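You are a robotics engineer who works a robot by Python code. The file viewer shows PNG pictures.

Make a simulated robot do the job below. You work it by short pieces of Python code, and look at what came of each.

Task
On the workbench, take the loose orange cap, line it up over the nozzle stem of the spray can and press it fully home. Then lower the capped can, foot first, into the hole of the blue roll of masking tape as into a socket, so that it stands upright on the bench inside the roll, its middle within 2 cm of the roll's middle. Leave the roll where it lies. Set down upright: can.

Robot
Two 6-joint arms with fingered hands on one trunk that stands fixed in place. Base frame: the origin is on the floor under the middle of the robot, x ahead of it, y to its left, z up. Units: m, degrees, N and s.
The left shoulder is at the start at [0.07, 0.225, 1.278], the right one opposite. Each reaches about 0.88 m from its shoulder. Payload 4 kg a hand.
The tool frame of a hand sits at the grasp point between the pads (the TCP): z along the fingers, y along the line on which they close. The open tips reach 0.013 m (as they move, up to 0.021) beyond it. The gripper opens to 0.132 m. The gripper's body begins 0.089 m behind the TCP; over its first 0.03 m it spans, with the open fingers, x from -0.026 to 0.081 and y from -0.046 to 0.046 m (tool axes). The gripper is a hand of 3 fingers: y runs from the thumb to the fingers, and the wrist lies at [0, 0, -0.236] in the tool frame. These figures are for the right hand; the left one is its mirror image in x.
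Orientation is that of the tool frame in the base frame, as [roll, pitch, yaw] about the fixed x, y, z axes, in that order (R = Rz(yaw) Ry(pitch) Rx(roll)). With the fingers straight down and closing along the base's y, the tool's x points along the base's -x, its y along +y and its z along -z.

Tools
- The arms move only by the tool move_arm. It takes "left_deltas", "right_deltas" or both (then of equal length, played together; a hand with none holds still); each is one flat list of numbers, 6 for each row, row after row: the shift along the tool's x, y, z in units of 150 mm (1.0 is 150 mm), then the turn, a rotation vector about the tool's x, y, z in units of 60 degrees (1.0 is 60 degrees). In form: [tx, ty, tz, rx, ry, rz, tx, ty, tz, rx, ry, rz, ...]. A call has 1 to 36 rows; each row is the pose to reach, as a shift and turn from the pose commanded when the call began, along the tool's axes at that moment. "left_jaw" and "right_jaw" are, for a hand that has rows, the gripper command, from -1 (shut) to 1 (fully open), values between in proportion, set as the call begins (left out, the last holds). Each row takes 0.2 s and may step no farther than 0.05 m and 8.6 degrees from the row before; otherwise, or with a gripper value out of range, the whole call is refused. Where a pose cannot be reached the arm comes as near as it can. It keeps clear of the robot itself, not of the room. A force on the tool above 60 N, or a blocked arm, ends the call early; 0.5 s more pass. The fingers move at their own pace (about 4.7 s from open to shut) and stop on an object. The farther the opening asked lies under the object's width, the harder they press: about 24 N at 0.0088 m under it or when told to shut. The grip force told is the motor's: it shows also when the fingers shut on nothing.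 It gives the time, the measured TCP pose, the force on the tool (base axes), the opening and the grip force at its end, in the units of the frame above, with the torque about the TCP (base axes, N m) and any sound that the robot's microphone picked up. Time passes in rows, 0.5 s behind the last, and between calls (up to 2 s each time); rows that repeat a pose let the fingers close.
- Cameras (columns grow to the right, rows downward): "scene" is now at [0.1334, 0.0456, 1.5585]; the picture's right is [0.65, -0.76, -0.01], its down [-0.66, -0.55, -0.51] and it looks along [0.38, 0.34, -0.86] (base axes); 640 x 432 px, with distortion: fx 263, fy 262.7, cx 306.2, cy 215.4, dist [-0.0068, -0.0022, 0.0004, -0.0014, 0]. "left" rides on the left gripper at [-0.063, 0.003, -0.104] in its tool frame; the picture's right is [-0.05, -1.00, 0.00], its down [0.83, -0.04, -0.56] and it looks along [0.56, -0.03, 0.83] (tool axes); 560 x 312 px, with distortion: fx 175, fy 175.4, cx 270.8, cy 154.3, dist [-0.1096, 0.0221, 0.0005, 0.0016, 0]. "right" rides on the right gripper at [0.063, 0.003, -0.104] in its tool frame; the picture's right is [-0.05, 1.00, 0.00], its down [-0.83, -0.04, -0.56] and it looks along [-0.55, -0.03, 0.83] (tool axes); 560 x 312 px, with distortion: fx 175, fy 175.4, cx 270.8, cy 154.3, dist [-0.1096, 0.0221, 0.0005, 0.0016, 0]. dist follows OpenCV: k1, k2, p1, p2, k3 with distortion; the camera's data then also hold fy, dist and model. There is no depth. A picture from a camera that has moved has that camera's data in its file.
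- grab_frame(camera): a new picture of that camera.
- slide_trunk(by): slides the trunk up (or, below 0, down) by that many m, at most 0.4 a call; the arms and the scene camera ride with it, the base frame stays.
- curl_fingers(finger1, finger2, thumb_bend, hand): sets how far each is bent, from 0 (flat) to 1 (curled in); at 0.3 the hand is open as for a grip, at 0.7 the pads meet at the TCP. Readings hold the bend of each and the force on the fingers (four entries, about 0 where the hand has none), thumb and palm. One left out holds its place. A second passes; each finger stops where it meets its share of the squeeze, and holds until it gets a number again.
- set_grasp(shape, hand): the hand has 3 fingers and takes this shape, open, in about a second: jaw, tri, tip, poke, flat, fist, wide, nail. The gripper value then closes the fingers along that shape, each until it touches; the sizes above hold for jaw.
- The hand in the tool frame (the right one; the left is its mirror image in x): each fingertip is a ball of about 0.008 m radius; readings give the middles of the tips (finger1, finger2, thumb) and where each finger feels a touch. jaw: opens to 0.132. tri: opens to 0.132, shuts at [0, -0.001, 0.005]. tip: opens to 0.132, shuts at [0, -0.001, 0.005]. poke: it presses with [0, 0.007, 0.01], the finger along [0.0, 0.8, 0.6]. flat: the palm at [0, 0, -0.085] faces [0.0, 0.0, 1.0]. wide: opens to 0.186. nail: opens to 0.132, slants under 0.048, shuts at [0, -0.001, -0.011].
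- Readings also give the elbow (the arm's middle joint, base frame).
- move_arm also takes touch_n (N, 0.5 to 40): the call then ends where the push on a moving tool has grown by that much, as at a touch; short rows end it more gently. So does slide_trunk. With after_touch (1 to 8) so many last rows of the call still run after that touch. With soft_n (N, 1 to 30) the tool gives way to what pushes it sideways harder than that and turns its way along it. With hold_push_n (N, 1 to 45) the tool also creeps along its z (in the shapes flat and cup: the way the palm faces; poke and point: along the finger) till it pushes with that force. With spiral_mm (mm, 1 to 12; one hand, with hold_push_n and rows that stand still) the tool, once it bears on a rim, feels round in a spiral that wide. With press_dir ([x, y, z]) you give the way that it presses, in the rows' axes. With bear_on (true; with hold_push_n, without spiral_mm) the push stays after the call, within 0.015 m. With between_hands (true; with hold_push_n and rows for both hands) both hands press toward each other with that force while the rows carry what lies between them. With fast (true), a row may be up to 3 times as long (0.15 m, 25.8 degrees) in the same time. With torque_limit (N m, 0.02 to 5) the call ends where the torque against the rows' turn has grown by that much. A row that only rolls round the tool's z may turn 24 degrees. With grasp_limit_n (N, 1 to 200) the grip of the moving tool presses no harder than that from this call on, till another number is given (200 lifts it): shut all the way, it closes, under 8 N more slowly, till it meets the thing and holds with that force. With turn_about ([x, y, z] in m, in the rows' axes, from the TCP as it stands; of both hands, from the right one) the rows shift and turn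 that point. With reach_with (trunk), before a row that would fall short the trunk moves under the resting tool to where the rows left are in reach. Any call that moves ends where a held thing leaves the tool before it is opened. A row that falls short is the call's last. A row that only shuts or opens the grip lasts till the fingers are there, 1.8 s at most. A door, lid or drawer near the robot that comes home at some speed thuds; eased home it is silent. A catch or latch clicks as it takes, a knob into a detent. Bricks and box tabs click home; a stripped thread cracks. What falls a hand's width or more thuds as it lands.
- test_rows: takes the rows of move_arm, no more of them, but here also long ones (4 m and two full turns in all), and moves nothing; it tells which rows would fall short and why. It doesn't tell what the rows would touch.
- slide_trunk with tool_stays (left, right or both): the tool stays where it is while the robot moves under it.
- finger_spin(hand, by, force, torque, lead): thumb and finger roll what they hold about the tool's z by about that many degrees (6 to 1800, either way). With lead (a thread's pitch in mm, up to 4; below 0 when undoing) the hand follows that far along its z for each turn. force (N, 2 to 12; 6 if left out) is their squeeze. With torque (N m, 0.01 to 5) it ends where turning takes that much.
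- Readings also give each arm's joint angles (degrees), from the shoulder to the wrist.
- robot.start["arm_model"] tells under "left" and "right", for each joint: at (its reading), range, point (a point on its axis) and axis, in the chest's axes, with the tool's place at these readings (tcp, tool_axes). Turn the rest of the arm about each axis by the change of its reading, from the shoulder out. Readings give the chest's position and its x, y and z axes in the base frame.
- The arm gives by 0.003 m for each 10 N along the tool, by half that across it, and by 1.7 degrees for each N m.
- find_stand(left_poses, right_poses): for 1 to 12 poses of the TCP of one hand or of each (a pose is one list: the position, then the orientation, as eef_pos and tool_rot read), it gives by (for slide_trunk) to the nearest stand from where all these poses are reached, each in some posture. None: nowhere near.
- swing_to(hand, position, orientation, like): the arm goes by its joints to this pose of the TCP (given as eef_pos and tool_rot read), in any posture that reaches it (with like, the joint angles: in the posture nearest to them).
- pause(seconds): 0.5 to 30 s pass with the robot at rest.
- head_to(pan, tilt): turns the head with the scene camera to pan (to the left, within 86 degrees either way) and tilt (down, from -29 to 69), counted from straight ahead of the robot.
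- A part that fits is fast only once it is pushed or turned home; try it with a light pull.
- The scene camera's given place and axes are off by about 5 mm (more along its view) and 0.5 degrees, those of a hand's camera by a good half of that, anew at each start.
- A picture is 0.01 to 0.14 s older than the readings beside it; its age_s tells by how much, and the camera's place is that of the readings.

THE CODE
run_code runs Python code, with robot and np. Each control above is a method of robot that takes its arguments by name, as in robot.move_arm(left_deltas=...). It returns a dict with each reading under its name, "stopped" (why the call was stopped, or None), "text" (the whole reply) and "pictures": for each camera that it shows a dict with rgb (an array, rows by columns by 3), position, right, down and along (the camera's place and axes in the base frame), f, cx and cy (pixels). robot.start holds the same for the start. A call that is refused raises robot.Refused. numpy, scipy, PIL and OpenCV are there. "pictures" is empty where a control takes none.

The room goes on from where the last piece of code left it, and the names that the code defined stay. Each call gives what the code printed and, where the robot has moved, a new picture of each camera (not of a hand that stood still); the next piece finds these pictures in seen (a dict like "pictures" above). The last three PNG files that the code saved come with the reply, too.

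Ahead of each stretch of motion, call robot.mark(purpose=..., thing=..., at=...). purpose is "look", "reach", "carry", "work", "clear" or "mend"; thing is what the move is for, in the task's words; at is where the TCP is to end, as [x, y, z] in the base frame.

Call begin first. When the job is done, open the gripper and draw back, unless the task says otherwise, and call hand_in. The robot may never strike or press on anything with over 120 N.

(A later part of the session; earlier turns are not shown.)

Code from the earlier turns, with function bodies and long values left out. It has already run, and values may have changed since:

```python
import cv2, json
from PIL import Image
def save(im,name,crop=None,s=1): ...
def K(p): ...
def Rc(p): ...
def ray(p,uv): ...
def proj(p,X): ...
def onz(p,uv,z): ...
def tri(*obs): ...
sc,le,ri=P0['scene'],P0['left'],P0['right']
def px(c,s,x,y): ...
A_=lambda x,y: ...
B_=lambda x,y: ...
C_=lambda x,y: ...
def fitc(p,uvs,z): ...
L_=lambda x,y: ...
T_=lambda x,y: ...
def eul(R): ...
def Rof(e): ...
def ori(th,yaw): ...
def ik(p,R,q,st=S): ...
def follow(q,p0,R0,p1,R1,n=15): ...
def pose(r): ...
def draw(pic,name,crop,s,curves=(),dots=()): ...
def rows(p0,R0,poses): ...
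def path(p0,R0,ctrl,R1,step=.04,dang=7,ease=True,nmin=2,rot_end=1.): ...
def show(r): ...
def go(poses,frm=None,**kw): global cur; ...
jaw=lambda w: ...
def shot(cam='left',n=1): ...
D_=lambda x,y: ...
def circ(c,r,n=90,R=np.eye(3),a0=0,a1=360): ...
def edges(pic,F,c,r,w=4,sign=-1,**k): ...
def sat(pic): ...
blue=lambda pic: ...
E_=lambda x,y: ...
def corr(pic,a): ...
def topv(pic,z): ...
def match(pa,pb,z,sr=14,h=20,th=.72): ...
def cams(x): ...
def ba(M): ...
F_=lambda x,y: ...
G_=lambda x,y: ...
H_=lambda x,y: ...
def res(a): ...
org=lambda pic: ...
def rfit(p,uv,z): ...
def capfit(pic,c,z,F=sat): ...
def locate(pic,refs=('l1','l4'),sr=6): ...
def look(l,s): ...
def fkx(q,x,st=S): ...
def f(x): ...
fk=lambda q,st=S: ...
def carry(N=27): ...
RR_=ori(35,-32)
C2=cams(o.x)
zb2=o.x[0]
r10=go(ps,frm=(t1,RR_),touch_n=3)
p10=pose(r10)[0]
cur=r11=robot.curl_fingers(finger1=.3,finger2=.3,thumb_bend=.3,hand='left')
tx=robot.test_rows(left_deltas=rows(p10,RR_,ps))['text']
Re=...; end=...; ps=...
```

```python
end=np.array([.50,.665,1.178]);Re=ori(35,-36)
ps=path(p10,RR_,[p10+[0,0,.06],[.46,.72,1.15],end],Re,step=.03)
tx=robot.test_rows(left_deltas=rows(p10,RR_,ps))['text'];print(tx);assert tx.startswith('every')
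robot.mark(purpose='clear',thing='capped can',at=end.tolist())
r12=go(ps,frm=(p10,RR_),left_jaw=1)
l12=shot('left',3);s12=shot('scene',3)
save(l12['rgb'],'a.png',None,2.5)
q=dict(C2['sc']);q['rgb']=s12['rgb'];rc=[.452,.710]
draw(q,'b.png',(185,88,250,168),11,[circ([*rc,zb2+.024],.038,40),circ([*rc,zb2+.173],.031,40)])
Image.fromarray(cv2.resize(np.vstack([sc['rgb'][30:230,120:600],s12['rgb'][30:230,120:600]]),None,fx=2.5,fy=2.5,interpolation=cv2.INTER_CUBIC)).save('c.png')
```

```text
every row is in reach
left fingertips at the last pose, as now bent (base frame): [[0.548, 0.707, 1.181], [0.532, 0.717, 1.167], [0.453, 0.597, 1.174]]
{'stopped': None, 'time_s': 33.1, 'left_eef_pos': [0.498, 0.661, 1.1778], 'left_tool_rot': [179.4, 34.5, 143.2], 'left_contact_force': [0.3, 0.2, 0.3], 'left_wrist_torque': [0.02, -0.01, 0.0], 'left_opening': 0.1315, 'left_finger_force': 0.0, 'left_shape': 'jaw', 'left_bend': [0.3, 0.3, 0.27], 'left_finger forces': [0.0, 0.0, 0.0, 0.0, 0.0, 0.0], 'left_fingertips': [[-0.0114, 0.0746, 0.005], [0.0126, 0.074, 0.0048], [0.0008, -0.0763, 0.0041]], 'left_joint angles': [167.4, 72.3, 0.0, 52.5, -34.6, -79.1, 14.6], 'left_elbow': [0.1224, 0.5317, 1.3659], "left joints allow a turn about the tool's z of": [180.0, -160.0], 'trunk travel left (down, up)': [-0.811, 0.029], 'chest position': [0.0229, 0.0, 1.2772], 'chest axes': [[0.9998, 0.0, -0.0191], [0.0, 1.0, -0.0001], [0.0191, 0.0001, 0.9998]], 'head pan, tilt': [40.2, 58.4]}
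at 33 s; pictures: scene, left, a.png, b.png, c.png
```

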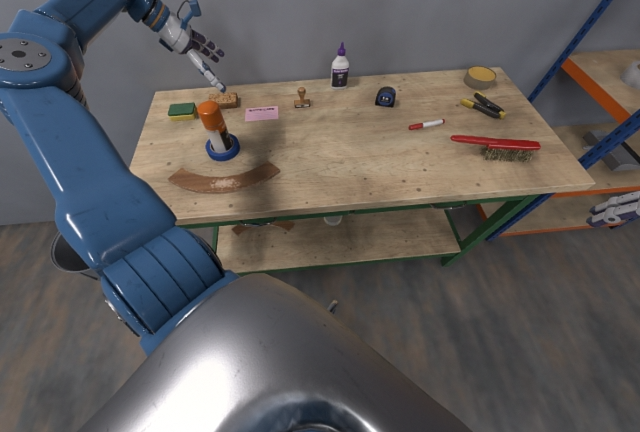

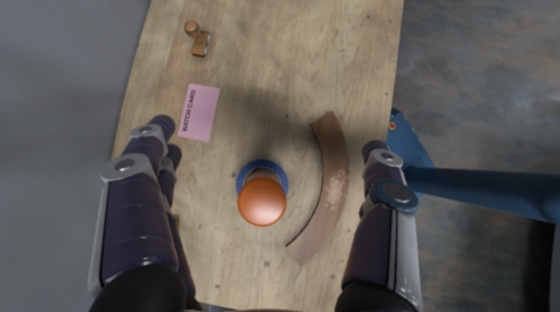

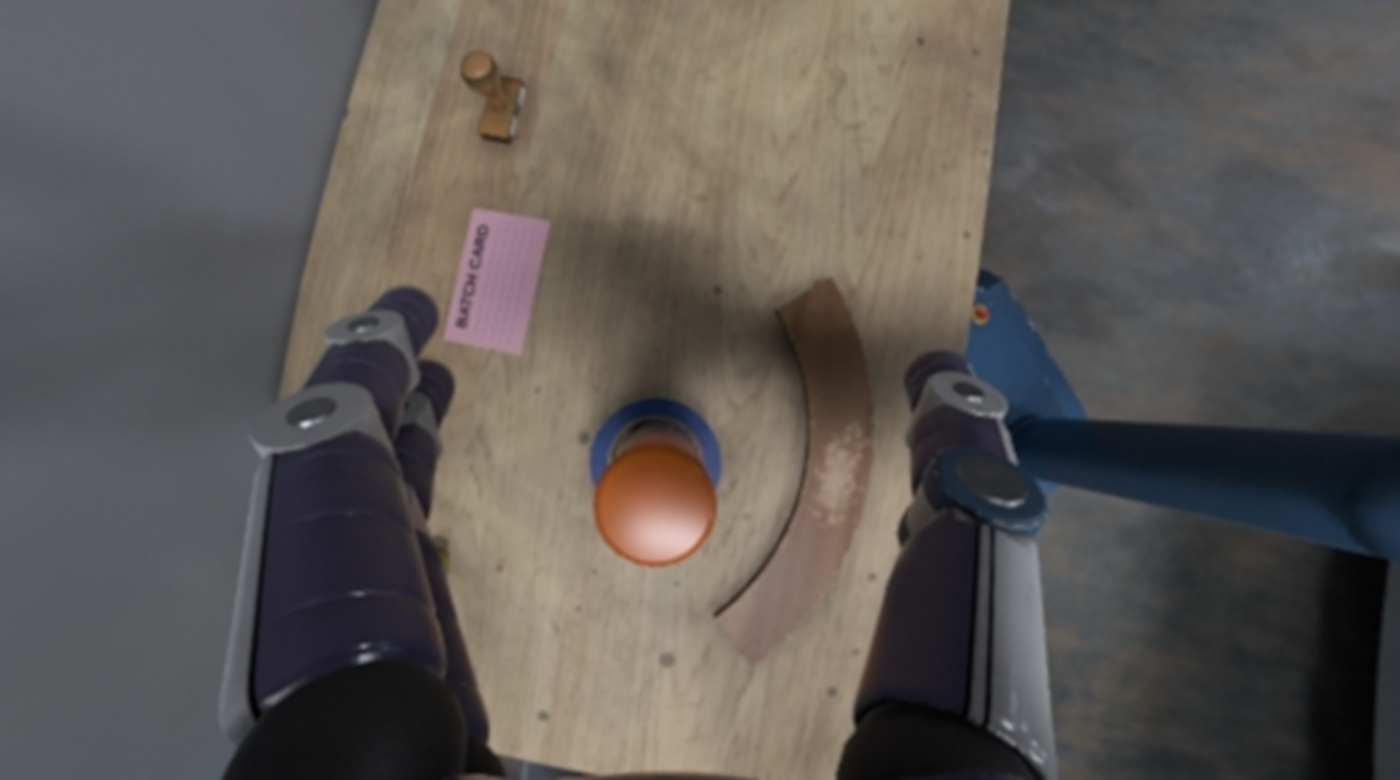

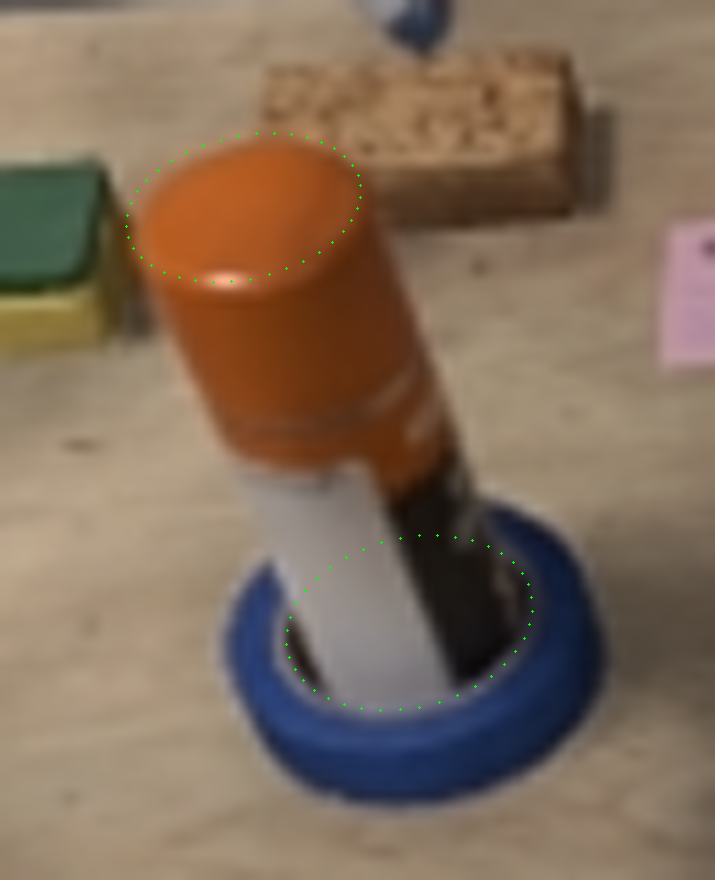

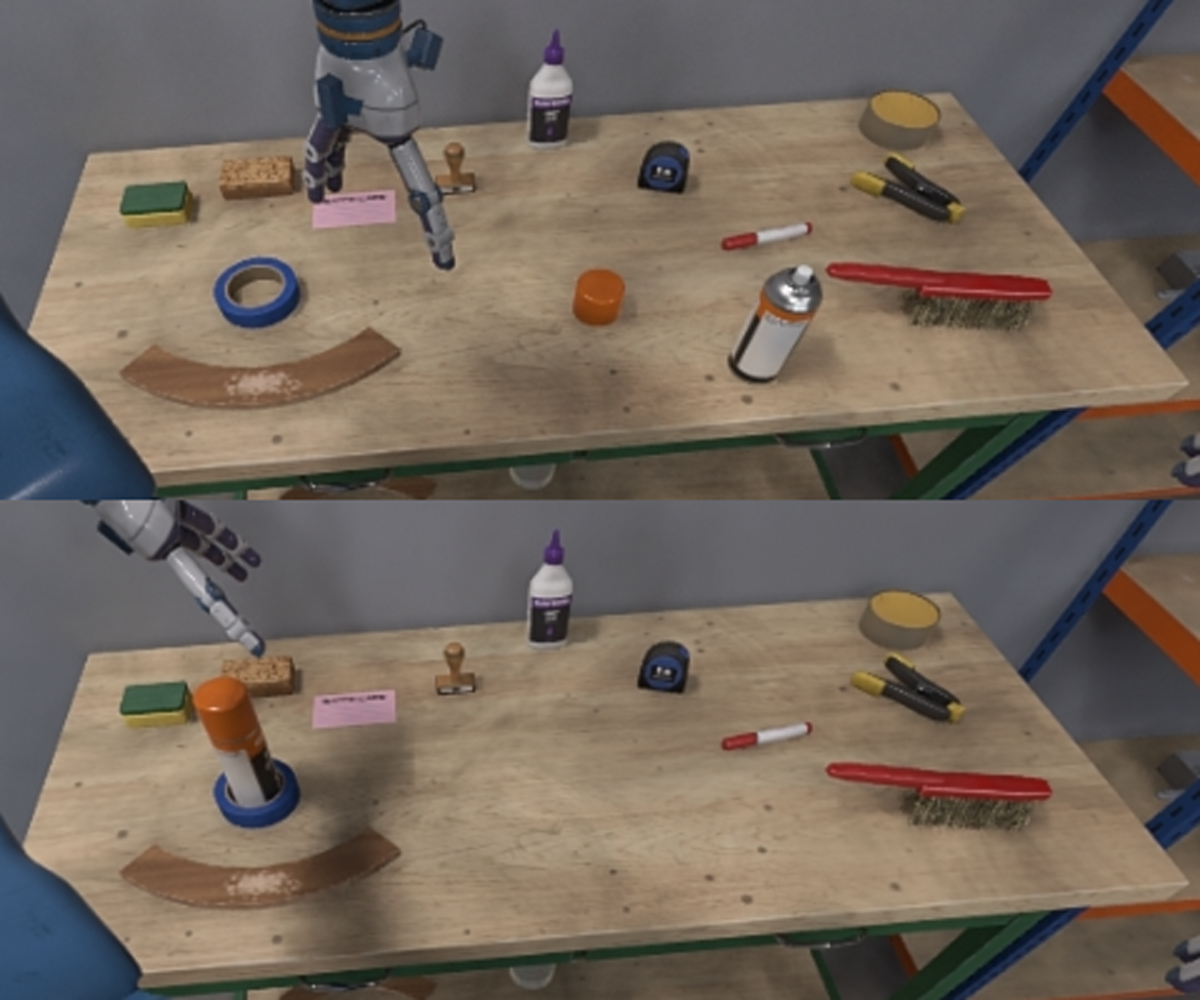

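Request:
hand_in()

```text
Handed in.
```

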